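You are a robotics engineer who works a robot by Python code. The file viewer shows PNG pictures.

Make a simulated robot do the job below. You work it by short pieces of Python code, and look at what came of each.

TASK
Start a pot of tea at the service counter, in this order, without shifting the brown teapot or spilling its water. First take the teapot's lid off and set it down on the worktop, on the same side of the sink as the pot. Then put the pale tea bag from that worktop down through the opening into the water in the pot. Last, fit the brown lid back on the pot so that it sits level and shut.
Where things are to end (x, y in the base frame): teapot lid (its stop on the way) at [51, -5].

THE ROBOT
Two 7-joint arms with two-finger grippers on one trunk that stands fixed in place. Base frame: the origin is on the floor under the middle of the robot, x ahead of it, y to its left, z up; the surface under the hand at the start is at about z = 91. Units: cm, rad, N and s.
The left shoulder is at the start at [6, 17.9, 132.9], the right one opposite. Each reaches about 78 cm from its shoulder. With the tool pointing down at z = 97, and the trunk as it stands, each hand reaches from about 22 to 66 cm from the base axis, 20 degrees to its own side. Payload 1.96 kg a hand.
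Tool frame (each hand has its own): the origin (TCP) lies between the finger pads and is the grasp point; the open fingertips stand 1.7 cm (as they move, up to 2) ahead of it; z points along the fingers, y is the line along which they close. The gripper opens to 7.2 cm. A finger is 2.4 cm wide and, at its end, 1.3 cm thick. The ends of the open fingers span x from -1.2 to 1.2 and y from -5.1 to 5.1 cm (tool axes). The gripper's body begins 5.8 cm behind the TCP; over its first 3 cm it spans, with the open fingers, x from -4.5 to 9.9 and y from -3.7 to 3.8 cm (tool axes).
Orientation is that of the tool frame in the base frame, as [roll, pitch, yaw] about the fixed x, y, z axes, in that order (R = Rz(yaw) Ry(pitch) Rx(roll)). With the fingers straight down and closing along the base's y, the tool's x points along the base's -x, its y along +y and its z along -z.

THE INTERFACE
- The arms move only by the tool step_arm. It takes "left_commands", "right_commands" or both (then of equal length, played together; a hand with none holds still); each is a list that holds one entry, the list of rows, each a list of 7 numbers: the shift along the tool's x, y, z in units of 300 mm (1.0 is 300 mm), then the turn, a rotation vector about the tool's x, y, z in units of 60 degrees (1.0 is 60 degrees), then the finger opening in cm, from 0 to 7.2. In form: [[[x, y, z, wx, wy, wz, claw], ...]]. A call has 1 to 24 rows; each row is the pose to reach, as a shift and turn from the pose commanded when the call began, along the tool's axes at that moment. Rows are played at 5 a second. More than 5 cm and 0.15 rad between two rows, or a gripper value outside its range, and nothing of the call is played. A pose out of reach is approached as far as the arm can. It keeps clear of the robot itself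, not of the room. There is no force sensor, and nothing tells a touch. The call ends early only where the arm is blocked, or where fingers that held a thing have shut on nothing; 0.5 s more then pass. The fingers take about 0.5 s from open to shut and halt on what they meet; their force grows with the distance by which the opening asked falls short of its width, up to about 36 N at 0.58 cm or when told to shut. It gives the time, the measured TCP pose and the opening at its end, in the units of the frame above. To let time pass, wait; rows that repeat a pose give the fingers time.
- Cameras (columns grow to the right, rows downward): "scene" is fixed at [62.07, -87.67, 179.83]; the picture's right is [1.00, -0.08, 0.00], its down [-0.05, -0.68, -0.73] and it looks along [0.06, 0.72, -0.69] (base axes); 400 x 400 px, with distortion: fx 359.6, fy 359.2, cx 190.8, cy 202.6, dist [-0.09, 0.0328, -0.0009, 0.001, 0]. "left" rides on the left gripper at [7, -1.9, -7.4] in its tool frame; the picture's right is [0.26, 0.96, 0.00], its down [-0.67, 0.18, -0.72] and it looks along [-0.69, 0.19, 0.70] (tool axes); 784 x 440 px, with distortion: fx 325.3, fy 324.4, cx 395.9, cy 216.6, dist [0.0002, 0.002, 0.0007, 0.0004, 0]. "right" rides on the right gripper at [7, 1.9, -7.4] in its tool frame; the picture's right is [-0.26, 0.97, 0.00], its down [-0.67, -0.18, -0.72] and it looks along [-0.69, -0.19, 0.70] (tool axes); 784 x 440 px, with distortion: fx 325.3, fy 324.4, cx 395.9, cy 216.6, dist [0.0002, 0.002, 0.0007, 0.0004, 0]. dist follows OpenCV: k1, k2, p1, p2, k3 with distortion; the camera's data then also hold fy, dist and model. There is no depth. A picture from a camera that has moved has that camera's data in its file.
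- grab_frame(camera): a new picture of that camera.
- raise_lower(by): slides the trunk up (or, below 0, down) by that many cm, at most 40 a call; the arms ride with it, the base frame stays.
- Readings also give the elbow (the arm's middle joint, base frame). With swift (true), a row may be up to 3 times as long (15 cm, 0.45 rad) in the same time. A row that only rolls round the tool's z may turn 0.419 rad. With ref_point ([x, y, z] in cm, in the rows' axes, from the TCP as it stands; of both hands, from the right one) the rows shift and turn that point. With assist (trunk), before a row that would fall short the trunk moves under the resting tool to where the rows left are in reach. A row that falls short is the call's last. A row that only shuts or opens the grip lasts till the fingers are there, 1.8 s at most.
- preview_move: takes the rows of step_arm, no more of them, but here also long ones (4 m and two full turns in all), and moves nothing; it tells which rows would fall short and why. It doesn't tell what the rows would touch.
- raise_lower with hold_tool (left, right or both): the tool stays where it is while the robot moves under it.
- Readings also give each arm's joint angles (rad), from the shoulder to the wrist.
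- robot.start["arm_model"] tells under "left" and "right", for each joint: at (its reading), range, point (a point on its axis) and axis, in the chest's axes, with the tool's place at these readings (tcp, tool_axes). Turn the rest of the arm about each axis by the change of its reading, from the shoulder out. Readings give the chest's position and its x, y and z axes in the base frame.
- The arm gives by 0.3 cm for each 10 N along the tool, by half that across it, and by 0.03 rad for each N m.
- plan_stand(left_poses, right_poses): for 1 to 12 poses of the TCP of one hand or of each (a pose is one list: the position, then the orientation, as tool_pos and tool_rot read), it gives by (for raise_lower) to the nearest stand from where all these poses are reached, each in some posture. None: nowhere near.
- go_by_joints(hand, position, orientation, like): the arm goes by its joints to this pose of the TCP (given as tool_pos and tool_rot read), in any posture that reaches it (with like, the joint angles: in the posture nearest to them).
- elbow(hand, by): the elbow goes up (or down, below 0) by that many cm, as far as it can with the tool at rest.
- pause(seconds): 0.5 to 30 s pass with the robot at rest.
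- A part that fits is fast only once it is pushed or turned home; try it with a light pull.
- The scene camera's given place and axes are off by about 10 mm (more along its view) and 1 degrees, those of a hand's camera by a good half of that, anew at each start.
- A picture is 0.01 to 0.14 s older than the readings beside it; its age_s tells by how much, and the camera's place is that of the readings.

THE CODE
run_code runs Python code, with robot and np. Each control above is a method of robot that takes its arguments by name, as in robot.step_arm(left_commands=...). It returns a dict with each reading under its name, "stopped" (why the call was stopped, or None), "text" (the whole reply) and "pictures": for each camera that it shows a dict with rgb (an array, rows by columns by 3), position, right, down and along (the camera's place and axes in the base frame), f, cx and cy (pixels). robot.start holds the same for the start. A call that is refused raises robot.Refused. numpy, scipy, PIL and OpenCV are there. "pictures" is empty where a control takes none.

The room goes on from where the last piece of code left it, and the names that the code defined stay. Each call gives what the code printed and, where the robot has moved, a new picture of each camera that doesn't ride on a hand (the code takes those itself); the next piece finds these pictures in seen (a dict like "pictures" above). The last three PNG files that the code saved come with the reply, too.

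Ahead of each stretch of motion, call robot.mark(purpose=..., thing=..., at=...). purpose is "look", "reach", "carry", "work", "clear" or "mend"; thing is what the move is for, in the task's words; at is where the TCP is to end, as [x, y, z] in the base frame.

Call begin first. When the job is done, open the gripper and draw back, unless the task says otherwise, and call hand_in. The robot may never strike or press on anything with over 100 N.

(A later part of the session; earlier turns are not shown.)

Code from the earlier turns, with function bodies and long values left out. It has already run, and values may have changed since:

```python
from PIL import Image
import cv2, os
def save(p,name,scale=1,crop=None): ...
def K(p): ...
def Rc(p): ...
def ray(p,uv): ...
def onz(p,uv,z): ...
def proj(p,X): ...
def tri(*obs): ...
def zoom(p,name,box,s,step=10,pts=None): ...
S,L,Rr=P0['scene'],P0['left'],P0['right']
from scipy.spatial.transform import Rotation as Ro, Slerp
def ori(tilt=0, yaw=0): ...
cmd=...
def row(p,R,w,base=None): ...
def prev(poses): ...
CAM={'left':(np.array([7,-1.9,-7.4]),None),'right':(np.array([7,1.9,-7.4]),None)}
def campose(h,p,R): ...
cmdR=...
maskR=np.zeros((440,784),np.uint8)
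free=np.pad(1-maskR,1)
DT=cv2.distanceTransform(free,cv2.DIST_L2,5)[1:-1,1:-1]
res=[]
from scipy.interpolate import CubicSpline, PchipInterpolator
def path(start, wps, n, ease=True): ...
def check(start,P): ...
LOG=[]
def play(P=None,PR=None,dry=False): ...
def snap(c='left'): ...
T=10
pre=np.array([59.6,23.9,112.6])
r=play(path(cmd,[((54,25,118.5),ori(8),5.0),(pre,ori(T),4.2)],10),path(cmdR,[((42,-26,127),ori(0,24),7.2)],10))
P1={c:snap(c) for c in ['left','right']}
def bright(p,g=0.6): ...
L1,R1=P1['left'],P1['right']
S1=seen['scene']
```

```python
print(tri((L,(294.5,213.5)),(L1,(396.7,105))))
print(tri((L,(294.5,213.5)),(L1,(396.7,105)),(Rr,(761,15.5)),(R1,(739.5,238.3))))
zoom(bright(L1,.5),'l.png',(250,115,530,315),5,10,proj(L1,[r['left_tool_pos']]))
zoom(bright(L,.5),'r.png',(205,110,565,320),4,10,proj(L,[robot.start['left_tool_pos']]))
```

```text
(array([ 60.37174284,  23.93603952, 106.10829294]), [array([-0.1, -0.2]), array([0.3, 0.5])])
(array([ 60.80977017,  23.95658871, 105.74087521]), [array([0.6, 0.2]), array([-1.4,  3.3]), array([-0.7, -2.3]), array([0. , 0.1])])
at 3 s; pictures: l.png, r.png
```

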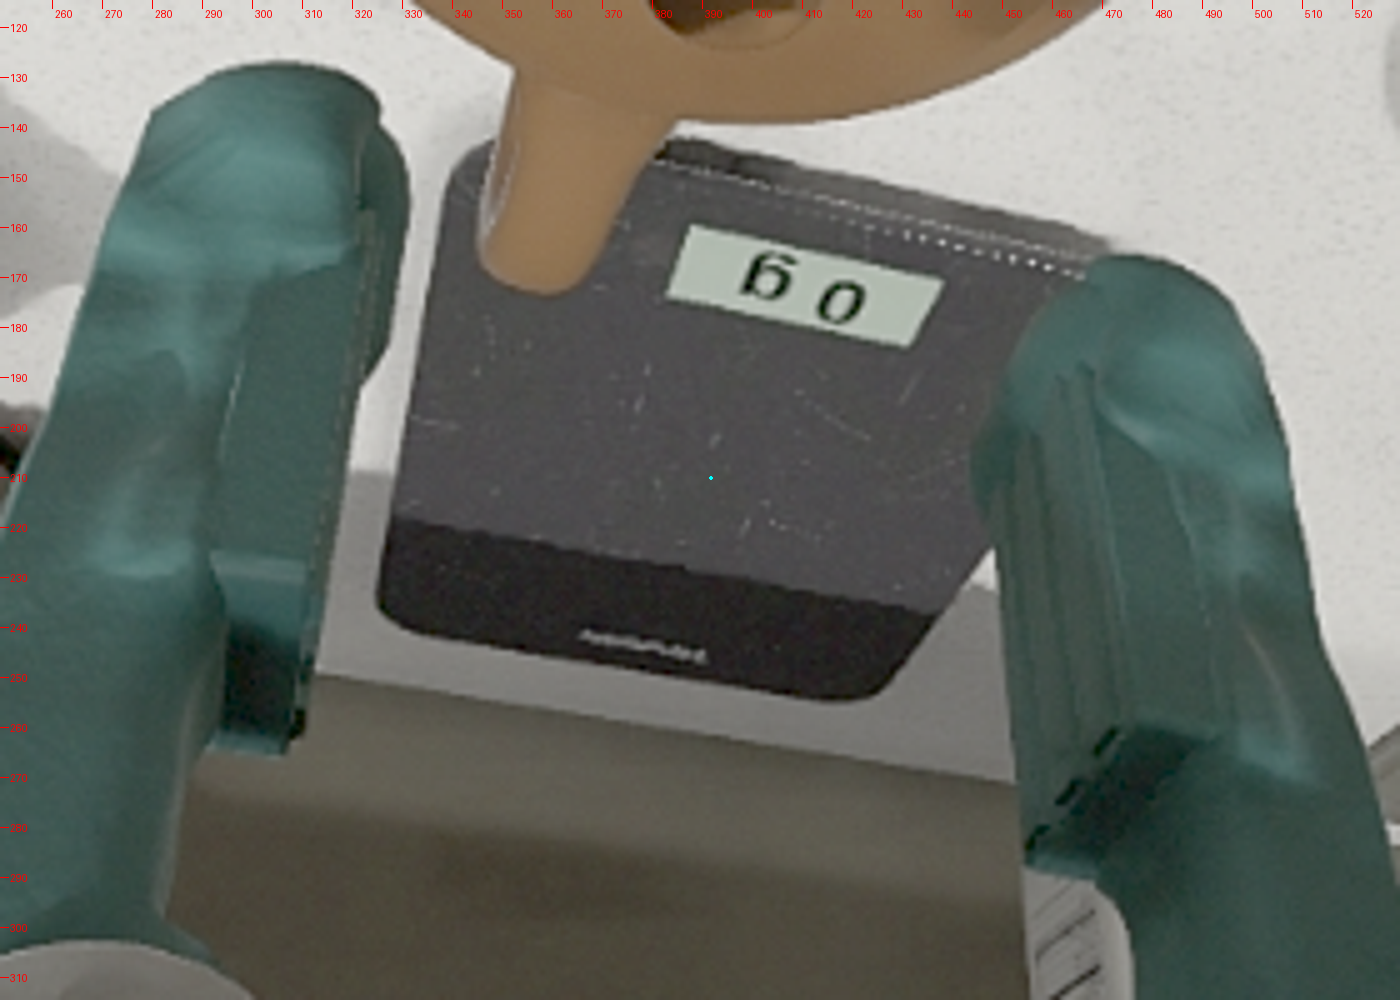

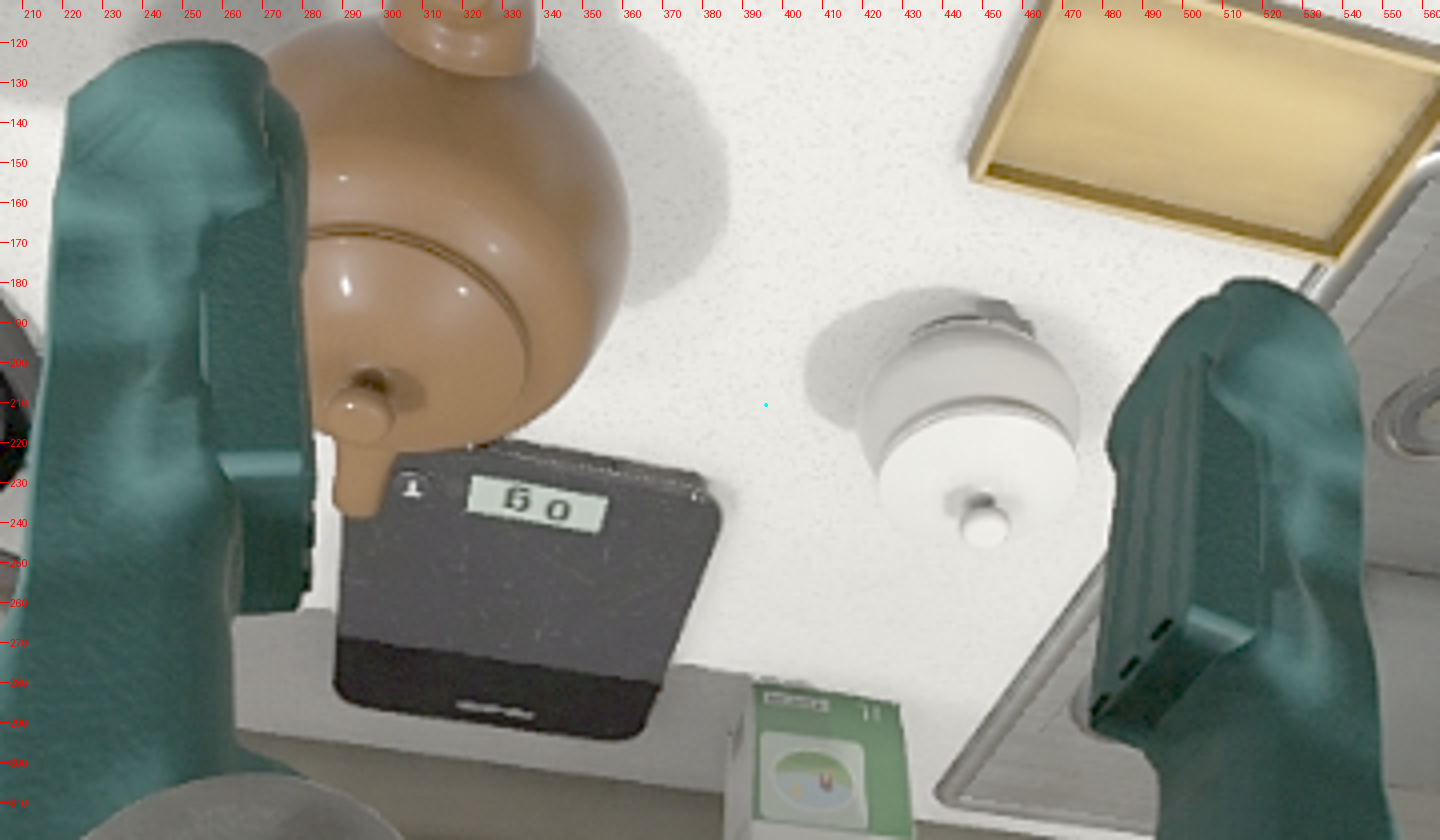

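```python
def ortho(p,x0,x1,y0,y1,z,res):
    xs=np.arange(x0,x1,res);ys=np.arange(y0,y1,res)
    X,Y=np.meshgrid(xs,ys,indexing='ij')
    pts=np.stack([X.ravel(),Y.ravel(),np.full(X.size,z)],1)
    uv=proj(p,pts).reshape(len(xs),len(ys),2).astype(np.float32)
    return cv2.remap(p['rgb'],uv[...,0],uv[...,1],cv2.INTER_CUBIC)
a=ortho(L,40,95,-10,65,91,.1);b=ortho(L1,40,95,-10,65,91,.1);c=ortho(Rr,40,95,-10,65,91,.1);d=ortho(R1,40,95,-10,65,91,.1)
Image.fromarray(np.vstack([np.hstack([a,b]),np.hstack([c,d])])).save('s.png')
zoom(bright(R1,.8),'r.png',(560,105,690,270),7,10)
zoom(bright(L1,.8),'l.png',(540,0,784,330),4,10)
```

```text
at 3 s; pictures: s.png, r.png, l.png
```

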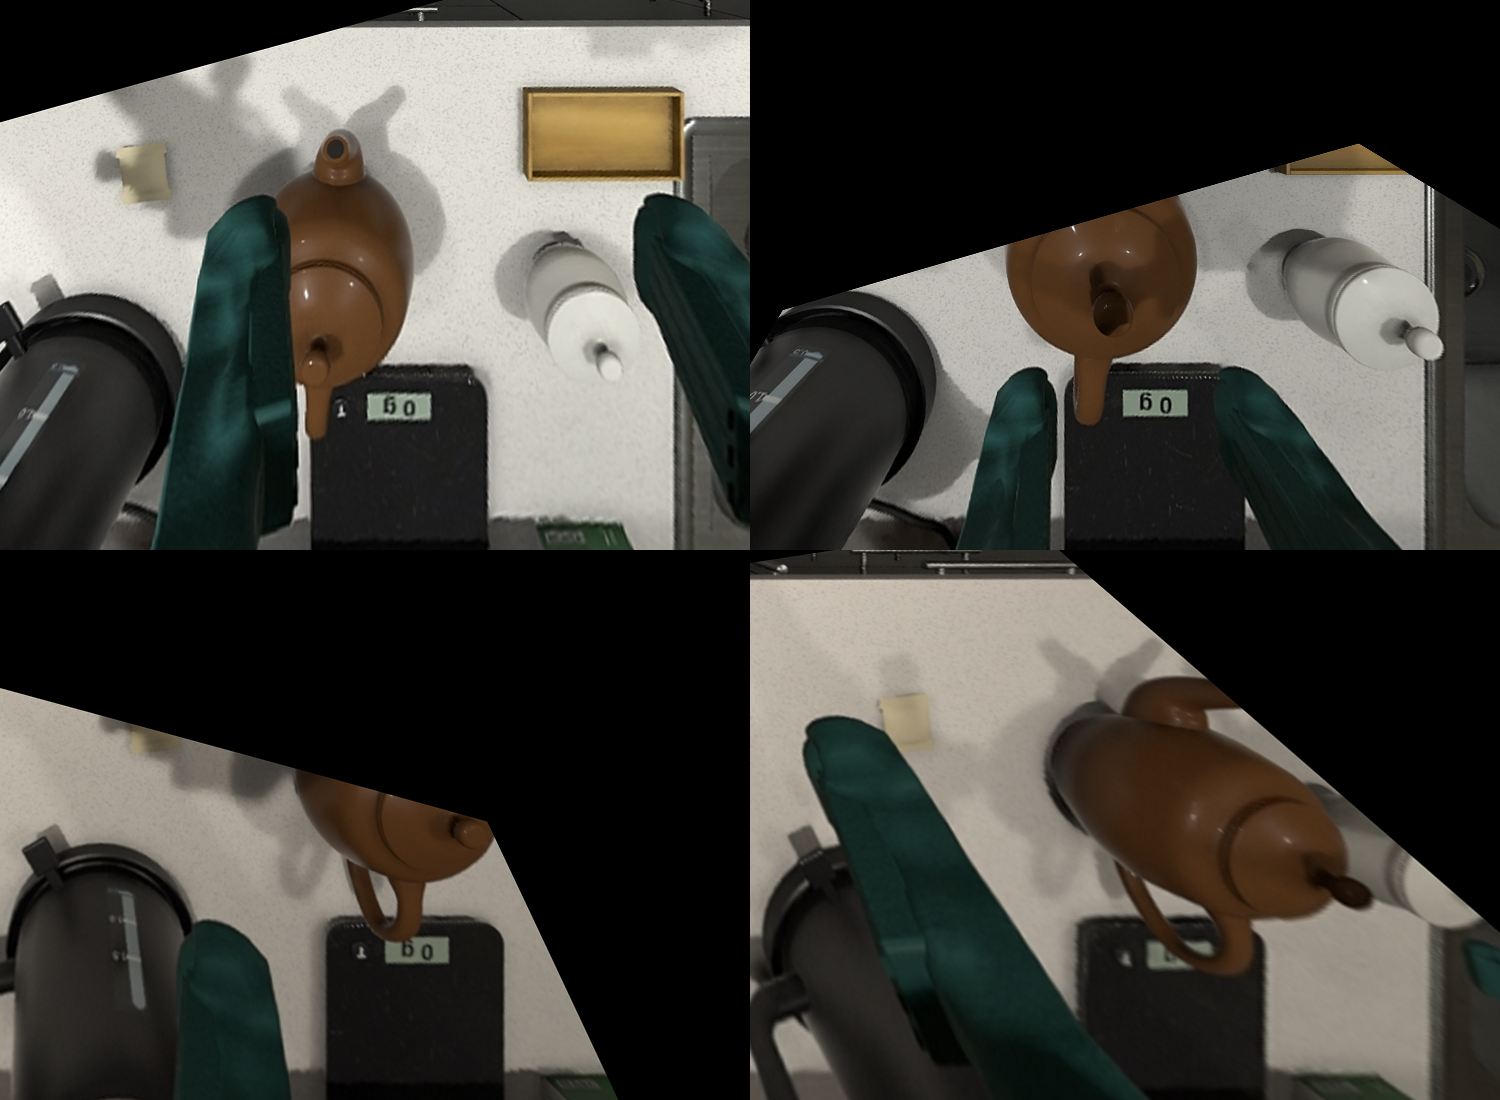

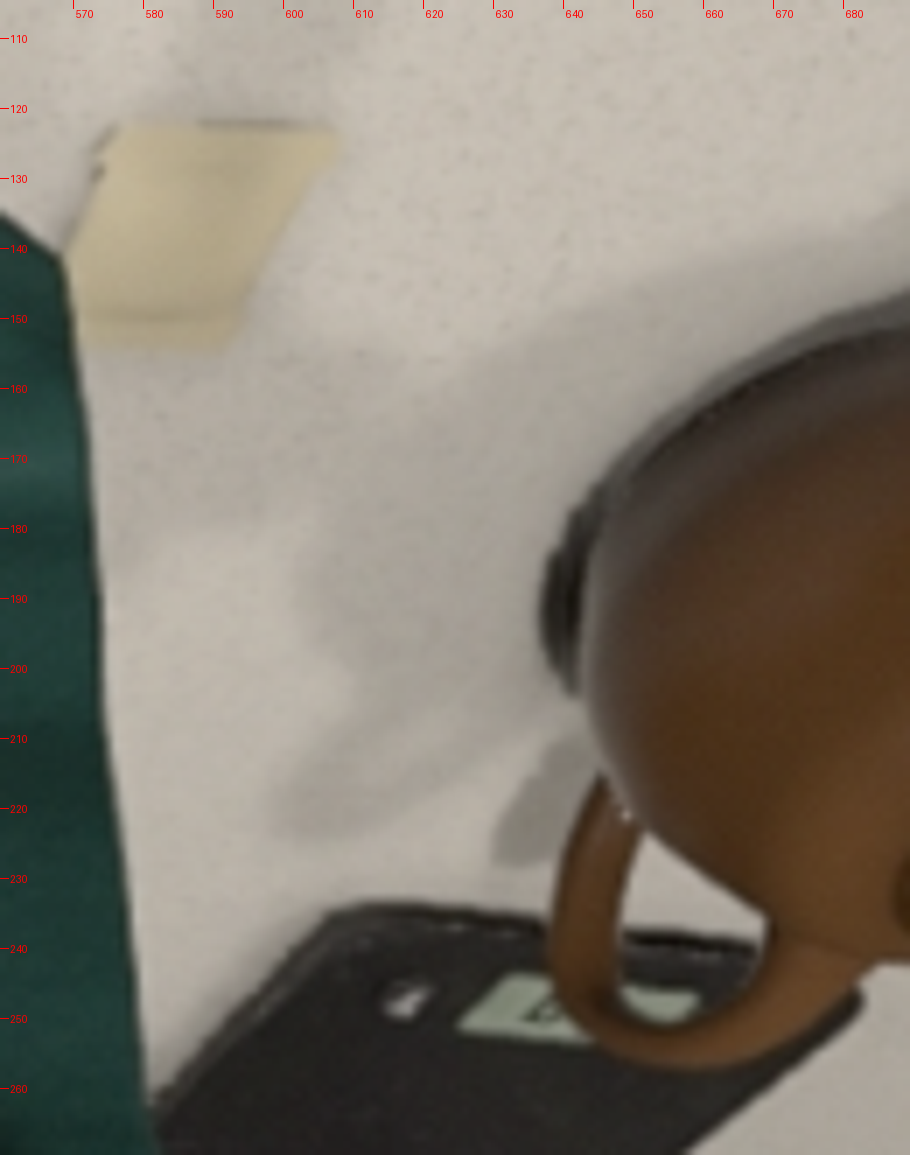

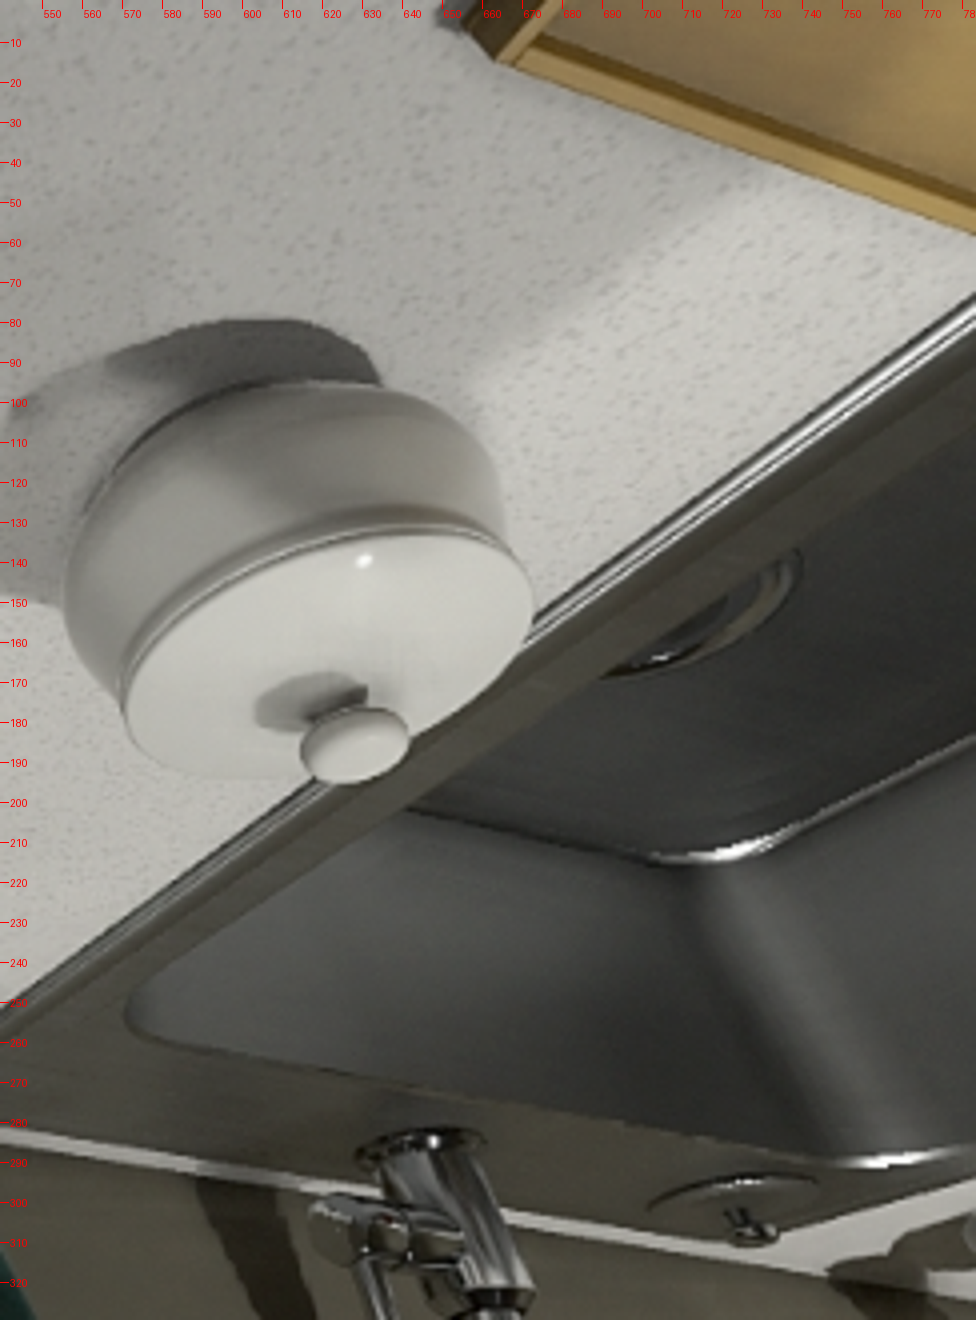

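```python
from scipy.optimize import least_squares
VIEWS={'S':('scene',S),'L0':('left',L),'L1':('left',L1),'R0':('right',Rr),'R1':('right',R1)}
def hp(img):
    g=np.log(img.astype(np.float32).mean(2)+5)
    h=cv2.GaussianBlur(g,(0,0),1.0)-cv2.GaussianBlur(g,(0,0),4)
    return np.clip(h,-.04,.04)
def speck(pa,pb,box=(43,92,-45,58),z=91.2,res=.06,W=28,Sr=26,thr=.5,step=50):
    A=ortho(pa,*box,z,res);B=ortho(pb,*box,z,res)
    def ok(I):
        I=I.astype(float); return ((I.min(2)>70)&(I.max(2)-I.min(2)<0.2*I.max(2))).astype(np.uint8)
    ma=cv2.erode(ok(A),np.ones((2*W+9,2*W+9)));mb=cv2.erode(ok(B),np.ones((2*W+9,2*W+9)))
    ha,hb=hp(A),hp(B);out=[]
    for i in range(W+Sr,A.shape[0]-W-Sr,step):
        for j in range(W+Sr,A.shape[1]-W-Sr,step):
            if not(ma[i,j] and mb[i,j]): continue
            m=cv2.matchTemplate(hb[i-W-Sr:i+W+Sr+1,j-W-Sr:j+W+Sr+1],ha[i-W:i+W+1,j-W:j+W+1],cv2.TM_CCOEFF_NORMED)
            k=np.unravel_index(m.argmax(),m.shape)
            if m[k]<thr or min(k)==0 or max(k)==2*Sr: continue
            m2=m.copy(); m2[max(0,k[0]-5):k[0]+6,max(0,k[1]-5):k[1]+6]=0
            if m2.max()>.65*m[k]: continue
            f=lambda a,b,c:.5*(a-c)/(a-2*b+c)
            di=k[0]-Sr+f(*m[k[0]-1:k[0]+2,k[1]]);dj=k[1]-Sr+f(*m[k[0],k[1]-1:k[1]+2])
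            Xa=np.array([box[0]+i*res,box[2]+j*res,z]);Xb=Xa+[di*res,dj*res,0]
            out.append((proj(pa,Xa)[0],proj(pb,Xb)[0],Xa,Xb,m[k]))
    return out
SP={}
for a,b in [('L0','L1'),('L0','R0'),('L0','R1'),('R0','R1'),('L1','R0')]:
    SP[a,b]=speck(VIEWS[a][1],VIEWS[b][1],thr=.4,step=40)
    print(a,b,len(SP[a,b]), np.round(np.median([s[3]-s[2] for s in SP[a,b]],0),2) if SP[a,b] else '')
PTS={'knob':{'S':(162.7,144),'L0':(294.5,213.3),'R0':(761,15.5),'L1':(396.7,105),'R1':(739.5,238.3)},
'd1':{'L0':(322,228),'L1':(387.5,159.3),'R1':(632,243.5)},
'd2':{'L0':(356.5,233.5),'R0':(704.5,99.5),'L1':(438,170.5),'R1':(660,246.3)},
'd3':{'L0':(355,242.5),'R0':(700.5,113),'L1':(431.5,183.7)},
'd4':{'L0':(321,237),'R0':(651,125),'L1':(382.7,174),'R1':(624.3,251.5)},
'sugar':{'S':(176.3,124.8),'L0':(450.7,240.8),'L1':(628.3,185.7)},
'tray':{'L0':(447.5,154.5),'L1':(663.3,15),'S':(154.5,146)},
'spout':{'S':(131,150.7),'L0':(318,102.5)},
'b1':{'L0':(132.5,56.5),'R1':(576,122.3)},'b2':{'L0':(174.5,62.3),'R1':(609.5,123)},'b3':{'L0':(189,105.5),'R1':(592.5,154.5),'R0':(509,9.5)},'b4':{'L0':(150,101.3),'R0':(468,27)}}
SYM=[('L1',(310.5,227),(475,260)),('L1',(307,265),(455,287)),('L0',(279.5,223.5),(501.5,262)),('L0',(278,261.5),(478,291))]
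def corr(kind,p,x):
    # x: 6 numbers, shift and turn in the camera's own axes
    q=dict(p);M=Rc(p);U,_,Vt=np.linalg.svd(M);M=U@Vt
    q['position']=np.array(p['position'])+M.T@x[:3]
    q['right'],q['down'],q['along']=Ro.from_rotvec(x[3:]).as_matrix()@M
    return q
def rays(p,uv):
    n=cv2.undistortPoints(np.array(uv,float).reshape(-1,1,2),K(p),np.array(p['dist'],float))[:,0]
    return np.c_[n,np.ones(len(n))]@Rc(p)
def onzs(p,uv,z):
    d=rays(p,uv);o=p['position'];return o+d*((z-o[2])/d[:,2])[:,None]
# nominal mount
def nominal():
    M=(Ro.from_matrix(CAM['left'][1])).as_matrix()
    q=dict(L);q['position']=np.array([7.05,-1.9,-7.43]);q['right'],q['down'],q['along']=M;return q
NOM=nominal()
def BA(verbose=True):
    names=list(VIEWS); ki={'left':0,'right':6,'scene':12}
    def cams(x):
        return {n:corr(None,VIEWS[n][1],x[ki[VIEWS[n][0]]:ki[VIEWS[n][0]]+6]+x[19+6*i:25+6*i]) for i,n in enumerate(names)}
    def res(x):
        C=cams(x);out=[x[0:3]/.35,x[3:6]/.006,x[6:9]/.35,x[9:12]/.006,x[12:15]/1,x[15:18]/.012,[(x[18]-91)/.5]]
        for i in range(len(names)): out+= [x[19+6*i:22+6*i]/.07,x[22+6*i:25+6*i]/.002]
        rb=lambda e:np.sign(e)*np.sqrt(2*(np.sqrt(1+e*e)-1))
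        for k,o in PTS.items():
            A=np.zeros((3,3));b=np.zeros(3)
            for n,uv in o.items():
                oo,d=ray(C[n],uv);w=1/np.sum((oo-[60,20,98])**2);M=(np.eye(3)-np.outer(d,d))*w;A+=M;b+=M@oo
            X=np.linalg.solve(A,b);res.X[k]=X
            for n,uv in o.items(): out.append(rb((proj(C[n],X)[0]-uv)/.6))
        for (a,b),m in SP.items():
            if m: out.append(rb((onzs(C[a],[s[0] for s in m],x[18])-onzs(C[b],[s[1] for s in m],x[18]))[:,:2].ravel()/.04)*min(1,(20/len(m))**.5))
        q=corr(None,NOM,x[:6]);res.F=[]
        for n,ua,ub in SYM:
            o,d1=ray(q,ua);_,d2=ray(q,ub);o2=o*[1,-1,1];d2=d2*[1,-1,1]
            nn=np.cross(d1,d2);out.append([(o2-o)@nn/np.linalg.norm(nn)/.06])
            t=np.linalg.lstsq(np.c_[d1,-d2],o2-o,rcond=None)[0];res.F.append((o+d1*t[0]).round(2))
        return np.concatenate([np.ravel(o) for o in out])
    res.X={}
    x0=np.zeros(19+6*len(names));x0[18]=91
    s=least_squares(res,x0,x_scale='jac',diff_step=None,jac=lambda x:np.array([(res(x+e*1e-5)-res(x-e*1e-5))/2e-5 for e in np.eye(len(x))]).T)
    res(s.x);sd=np.sqrt(np.diag(np.linalg.inv(s.jac.T@s.jac)))
    if verbose:
        print('cost',s.cost,len(s.fun));print('left',s.x[:6].round(3),sd[:6].round(3));print('right',s.x[6:12].round(3));print('scene',s.x[12:18].round(3));print('table',s.x[18],sd[18])
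        for k,v in res.X.items(): print(k,v.round(2))
        print(res.F)
    return s.x,cams(s.x),res.X
XB,C,XP=BA()
```

```text
L0 L1 27 [-0.01  0.03  0.  ]
L0 R0 43 [0.11 0.42 0.  ]
L0 R1 64 [0.12 0.43 0.  ]
R0 R1 125 [-0.04  0.03  0.  ]
L1 R0 5 [0.24 0.19 0.  ]
cost 20.907253205554003 653
left [ 0.107  0.062  0.065 -0.    -0.002 -0.001] [0.241 0.224 0.21  0.002 0.002 0.002]
right [-0.115 -0.181 -0.065  0.002 -0.     0.001]
scene [ 0.051 -0.123 -0.109 -0.005 -0.002 -0.001]
table 91.14883136915118 0.2528777874505648
knob [ 60.84  24.11 105.55]
d1 [77.03 26.97 92.96]
d2 [76.99 33.   92.96]
d3 [79.05 33.01 93.27]
d4 [79.45 27.02 93.04]
sugar [ 66.76  46.01 100.08]
tray [57.07 42.56 92.6 ]
spout [ 48.66  25.01 102.46]
b1 [54.57  2.33 91.46]
b2 [53.85  7.04 91.69]
b3 [59.28  7.73 91.7 ]
b4 [60.01  2.92 91.54]
[array([ 0.7 , -2.23, -1.98]), array([-0.69, -2.18, -2.15]), array([ 0.76, -2.95, -2.09]), array([-0.73, -2.95, -2.15])]
at 3 s; pictures: none, as the robot has not moved
```

```python
def Z(box,s,pts): return [(box[0]+x/s-.5,box[1]+y/s-.5) for x,y in pts]
rim={'L1':Z((280,0),5,[(300,8),(250,65),(210,150),(188,240),(186,320),(205,420),(870,8),(930,65),(980,150),(1008,240),(1012,320),(997,420)]),
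'R1':Z((660,170),8,[(245,520),(290,440),(400,355),(550,292),(680,268),(780,275),(400,592),(310,582)]),
'L0':Z((100,40),4,[(730,518),(790,516),(870,540),(925,585),(946,640),(940,675)]),
'R0':Z((420,0),4,[(1075,15),(1045,80),(1033,150),(1055,205),(1090,230)])}
def fitcirc(obs,C,x0):
    def res(x):
        return np.concatenate([np.linalg.norm(onzs(C[n],uv,x[2])[:,:2]-x[:2],axis=1)-x[3] for n,uv in obs.items()])
    s=least_squares(res,x0);return s.x.round(2),np.abs(s.fun).max().round(2)
print(fitcirc(rim,C,[60.8,24,103,4]))
# axis heights of features
def onaxis(p,uv,xy):
    o,d=ray(p,uv);t=(np.array(xy)-o[:2])@d[:2]/(d[:2]@d[:2]);return (o+t*d).round(2)
ax=XP['knob'][:2]
for nm,uv in [('stem base',(733,230)),('knob c',(739.5,238.3)),('knob top sil',(743,243)),('knob bottom sil',(735.5,233.5))]:
    print(nm,onaxis(C['R1'],uv,ax))
print('stem base L1',onaxis(C['L1'],(397.5,87),ax))
def ell(c,a,b,n=24):
    return np.array([[c[0]+a*np.cos(t)*np.cos(f),c[1]+a*np.sin(t)*np.cos(f),c[2]+b*np.sin(f)] for t in np.linspace(0,2*np.pi,2*n) for f in np.linspace(-1.57,1.57,n)])
def hull(uv): return cv2.convexHull(uv.astype(np.float32))[:,0]
E=ell(XP['knob'],.93,.62)
zoom(bright(L1),'l.png',(360,60,440,140),10,10,hull(proj(C['L1'],E)))
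zoom(bright(R1),'r.png',(710,210,770,260),14,10,hull(proj(C['R1'],E)))
```

```text
(array([ 60.83,  24.11, 102.93,   4.27]), np.float64(0.12))
stem base [ 60.71  24.18 104.08]
knob c [ 60.83  24.12 105.51]
knob top sil [ 60.9   24.08 106.28]
knob bottom sil [ 60.78  24.15 104.67]
stem base L1 [ 60.84  24.11 104.06]
at 3 s; pictures: l.png, r.png
```

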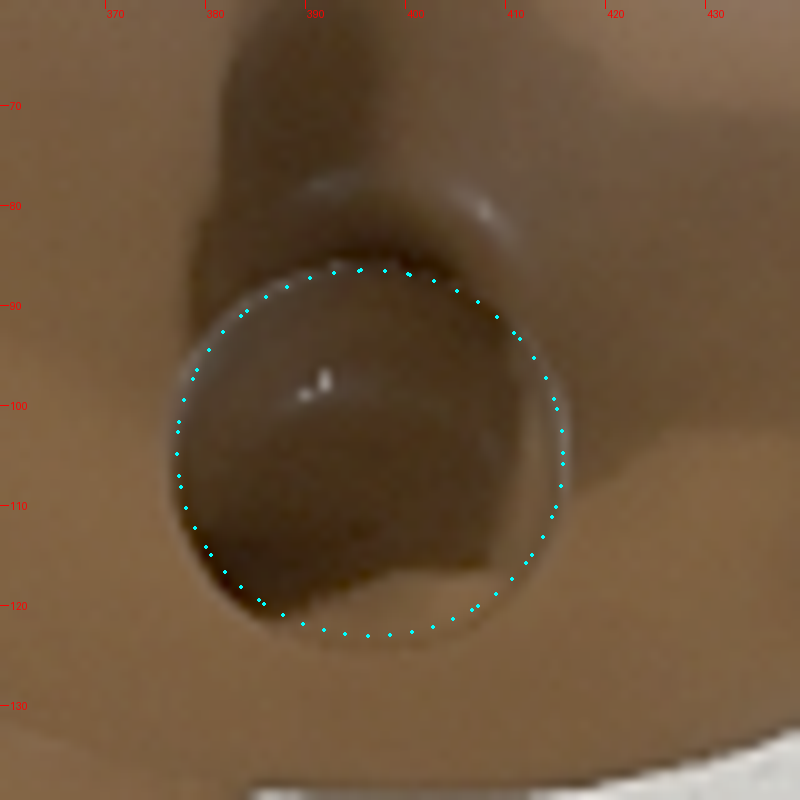

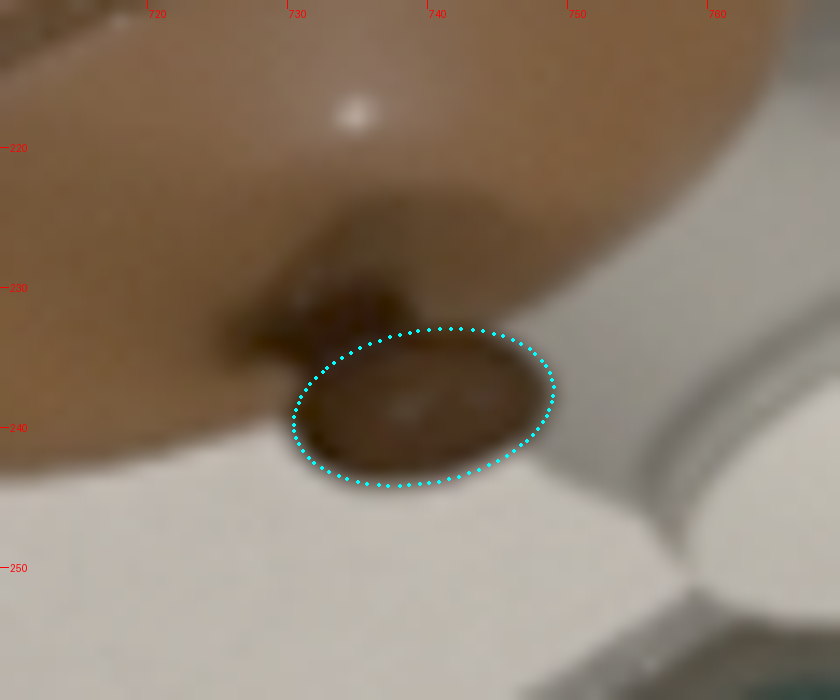

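```python
OFF=np.array([.12,.07,-.1])
knob=XP['knob'].copy()
g=knob-0.82*ori(T)[:,2]
robot.mark(purpose='reach',thing="teapot's lid",at=g.round(1).tolist())
r=play(path(cmd,[(g+OFF,ori(T),3.4)],5))
L2=snap();R2=snap('right');r2=r
print(g)
def CL(p): return corr(None,p,XB[:6])
def CR(p): return corr(None,p,XB[6:12]+XB[19+6*4:25+6*4])
zoom(bright(L2),'l.png',(220,20,580,330),3,20,hull(proj(CL(L2),ell(knob,.96,.62))))
zoom(bright(R2),'r.png',(670,185,784,290),9,10)
```

```text
L step (np.float64(1.7), 0.0)
stopped None t 4.8 L [60.77, 24.01, 106.4] [3.14, 0.171, -3.139] 3.42 [0.141, 1.08, 0.033, 1.194, -0.014, 0.693, -0.115] chest [0.25, -0.06, 132.91]
[ 60.69834345  24.11488674 106.36172404]
at 5 s; pictures: scene, l.png, r.png
```

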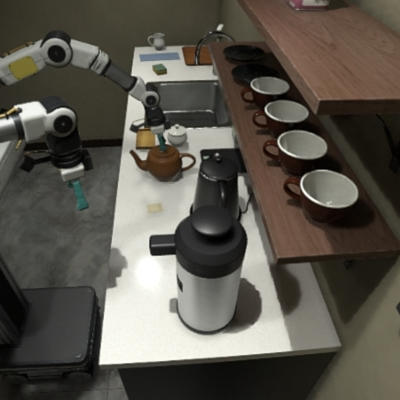

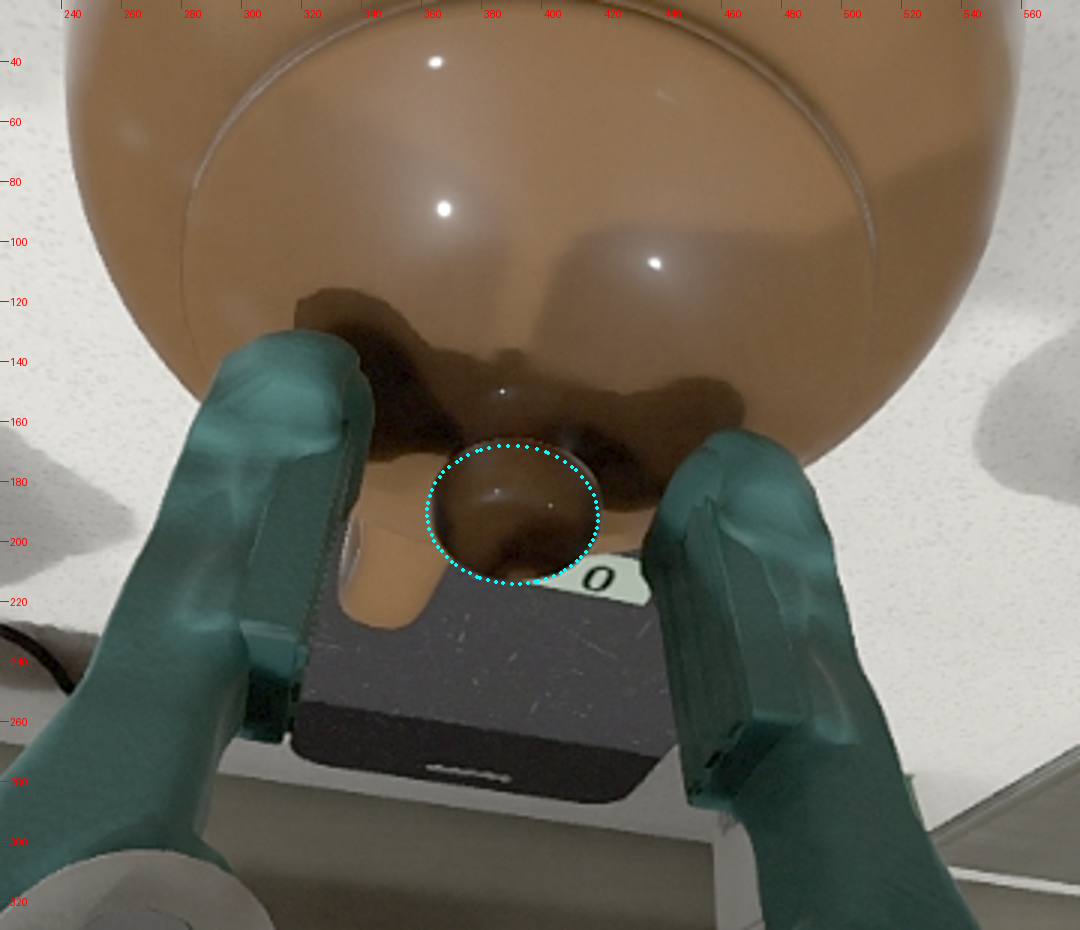

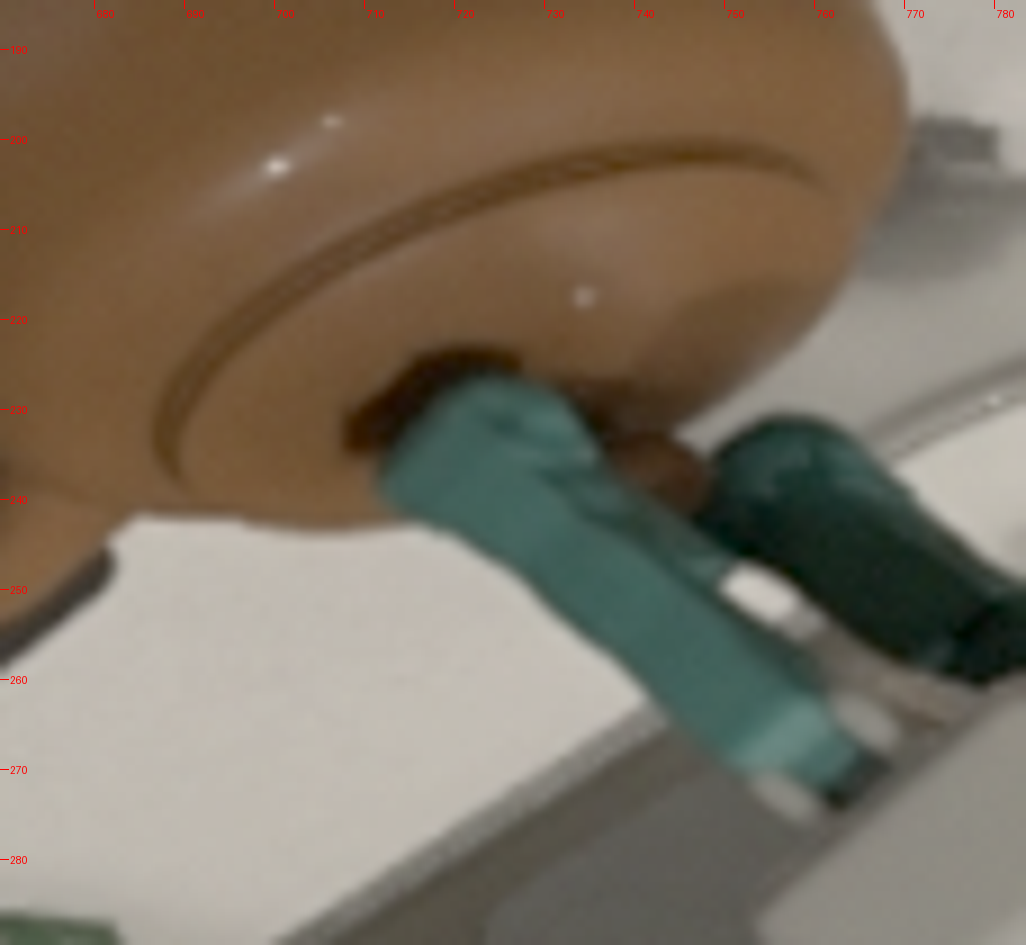

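```python
r=play([(cmd['p'],cmd['R'],0.0)])
L3=snap();R3=snap('right');r3=r
GRIP1=dict(p=cmd['p'].copy(),R=cmd['R'].copy())
zoom(bright(L3),'l.png',(220,0,580,330),3,20,hull(proj(CL(L3),ell(knob,.96,.62))))
zoom(bright(R3),'r.png',(670,185,784,290),9,10)
```

```text
L step (0, 0)
stopped None t 5.5 L [60.79, 23.98, 106.41] [3.138, 0.171, -3.139] 2.0 [0.14, 1.082, 0.031, 1.19, -0.014, 0.696, -0.113] chest [0.23, -0.07, 132.91]
at 6 s; pictures: scene, l.png, r.png
```

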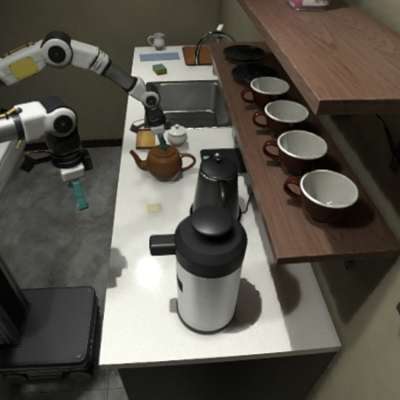

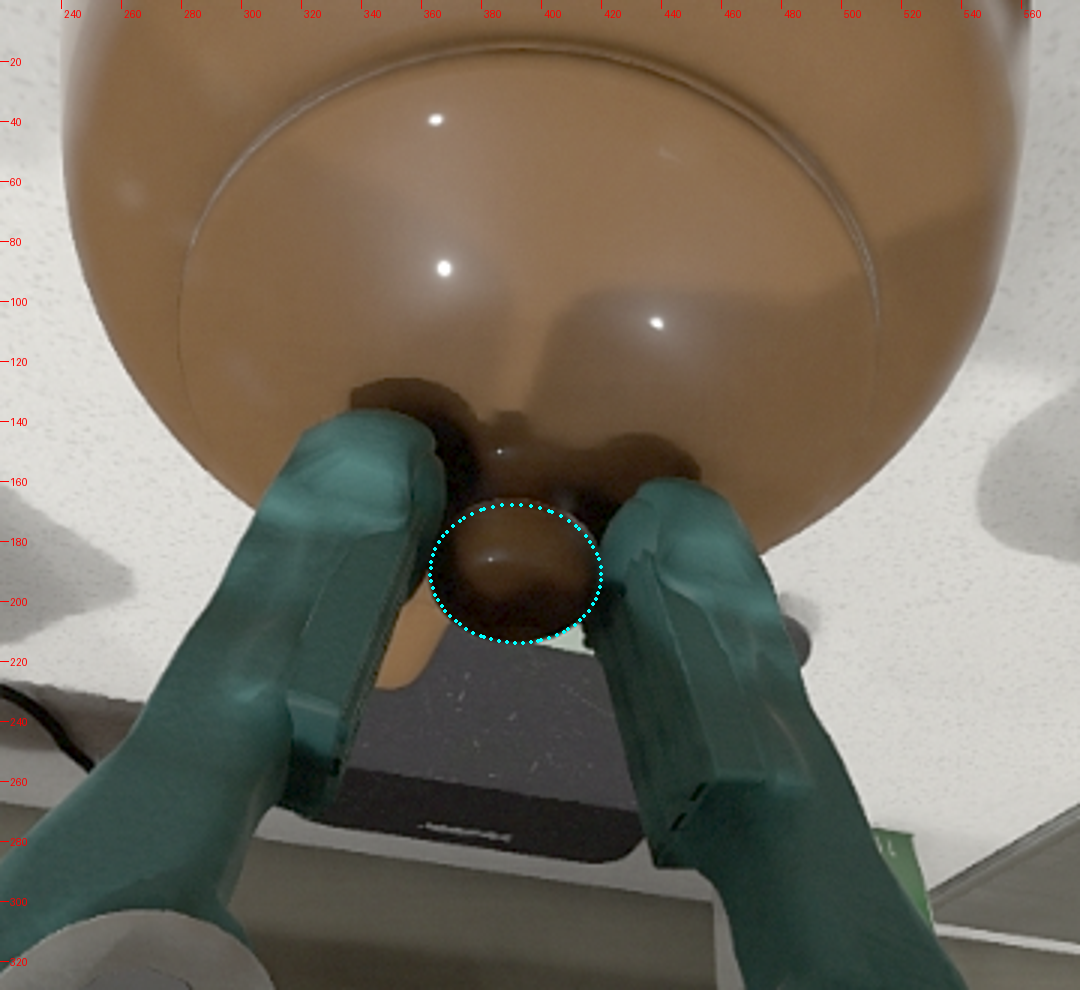

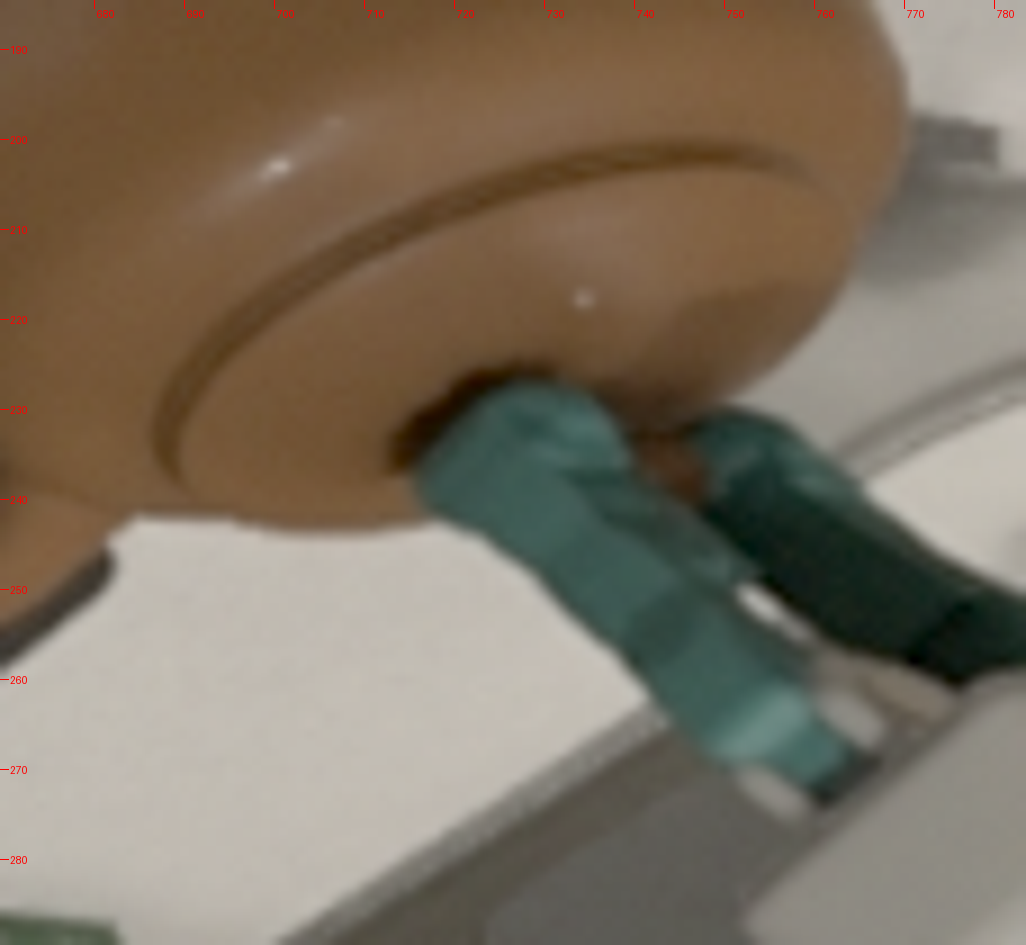

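```python
robot.mark(purpose='carry',thing="teapot's lid",at=[50.9,-5,95.8])
r=play(path(cmd,[(cmd['p']+[0,0,4.5],ori(T),0)],5))
L4=snap();R4=snap('right');r4=r
zoom(bright(L4),'l.png',(220,0,580,330),3,20)
zoom(bright(R4),'r.png',(650,175,784,300),8,10)
```

```text
L step (np.float64(1.18), 0)
stopped None t 6.9 L [60.61, 24.1, 110.92] [3.138, 0.171, -3.139] 2.0 [0.143, 0.97, 0.033, 1.232, -0.012, 0.766, -0.113] chest [0.22, -0.07, 132.91]
at 7 s; pictures: scene, l.png, r.png
```

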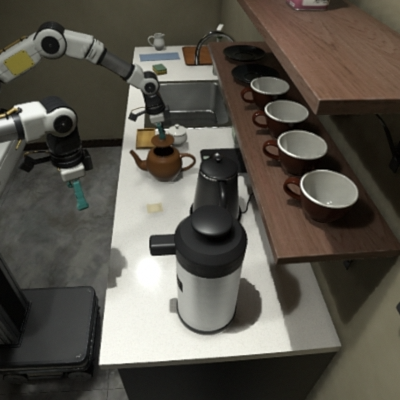

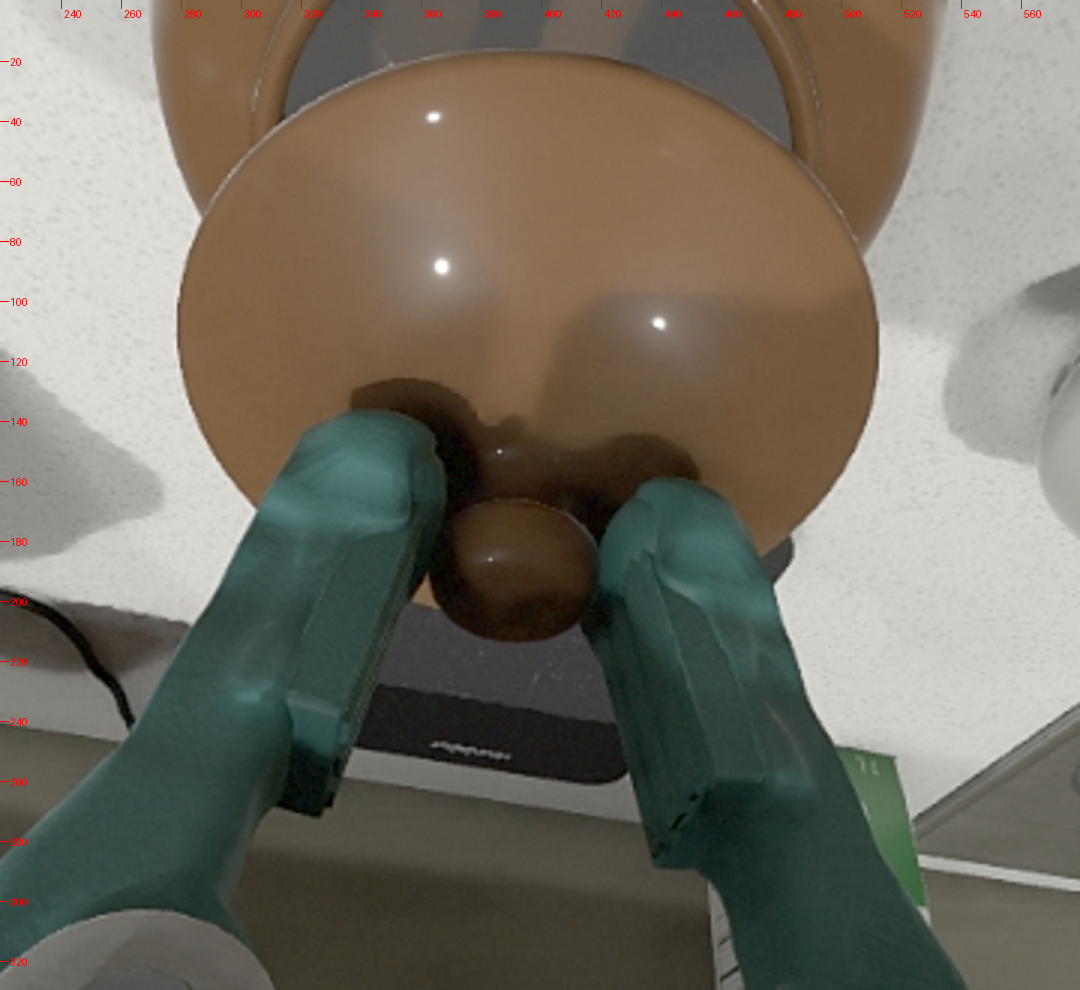

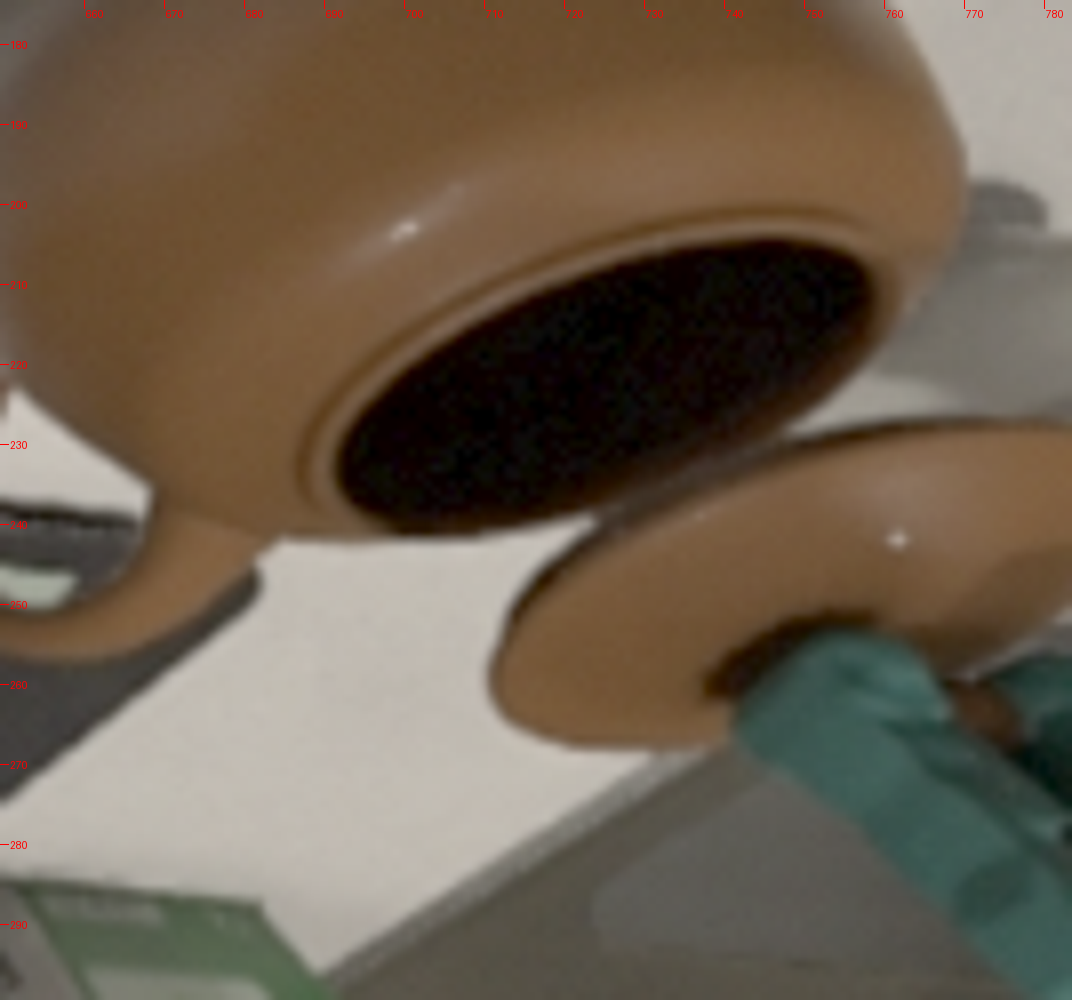

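```python
CC={'L4':CL(L4),'R4':CR(R4),'L3':CL(L3)}
op={'L4':Z((220,0),3,[(332,3),(305,45),(288,95),(742,3),(770,48),(787,100),(792,140)]),
'R4':Z((650,175),8,[(336,470),(365,410),(450,335),(560,278),(680,243),(770,238),(850,255),(877,290)])}
print('opening',fitcirc(op,CC,[60.8,24,102.7,3.8]))
lidL4=Z((220,0),3,[(178,320),(200,222),(270,132),(390,66),(520,50),(650,72),(790,148),(860,245),(879,340),(860,440),(800,522),(215,455)])
for z in [107.2,107.4,107.6]:
    X=onzs(CC['L4'],lidL4,z)[:,:2]; s=least_squares(lambda x:np.linalg.norm(X-x[:2],axis=1)-x[2],[60,24,4]);print(z,s.x.round(2),np.abs(s.fun).max().round(2))
def circ(c,r,n=60): return np.array([[c[0]+r*np.cos(t),c[1]+r*np.sin(t),c[2]] for t in np.linspace(0,2*np.pi,n,endpoint=False)])
acc=np.mean([snap('right')['rgb'].astype(float) for _ in range(8)],0);Rav=dict(R4);Rav['rgb']=acc.astype(np.uint8)
zoom(bright(Rav,.5),'r.png',(690,205,784,280),12,10,proj(CC['R4'],circ((60.7,24.2,107.4),4.27)))
acc=np.mean([snap('scene')['rgb'].astype(float) for _ in range(8)],0);Sav=dict(S);Sav['rgb']=acc.astype(np.uint8)
zoom(bright(Sav),'s.png',(130,115,200,185),12,10)
```

```text
opening (array([ 60.76,  24.06, 102.72,   3.85]), np.float64(0.05))
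107.2 [61.21 24.2   4.52] 0.03
107.4 [61.04 24.17  4.43] 0.03
107.6 [60.86 24.13  4.34] 0.03
at 7 s; pictures: r.png, s.png
```

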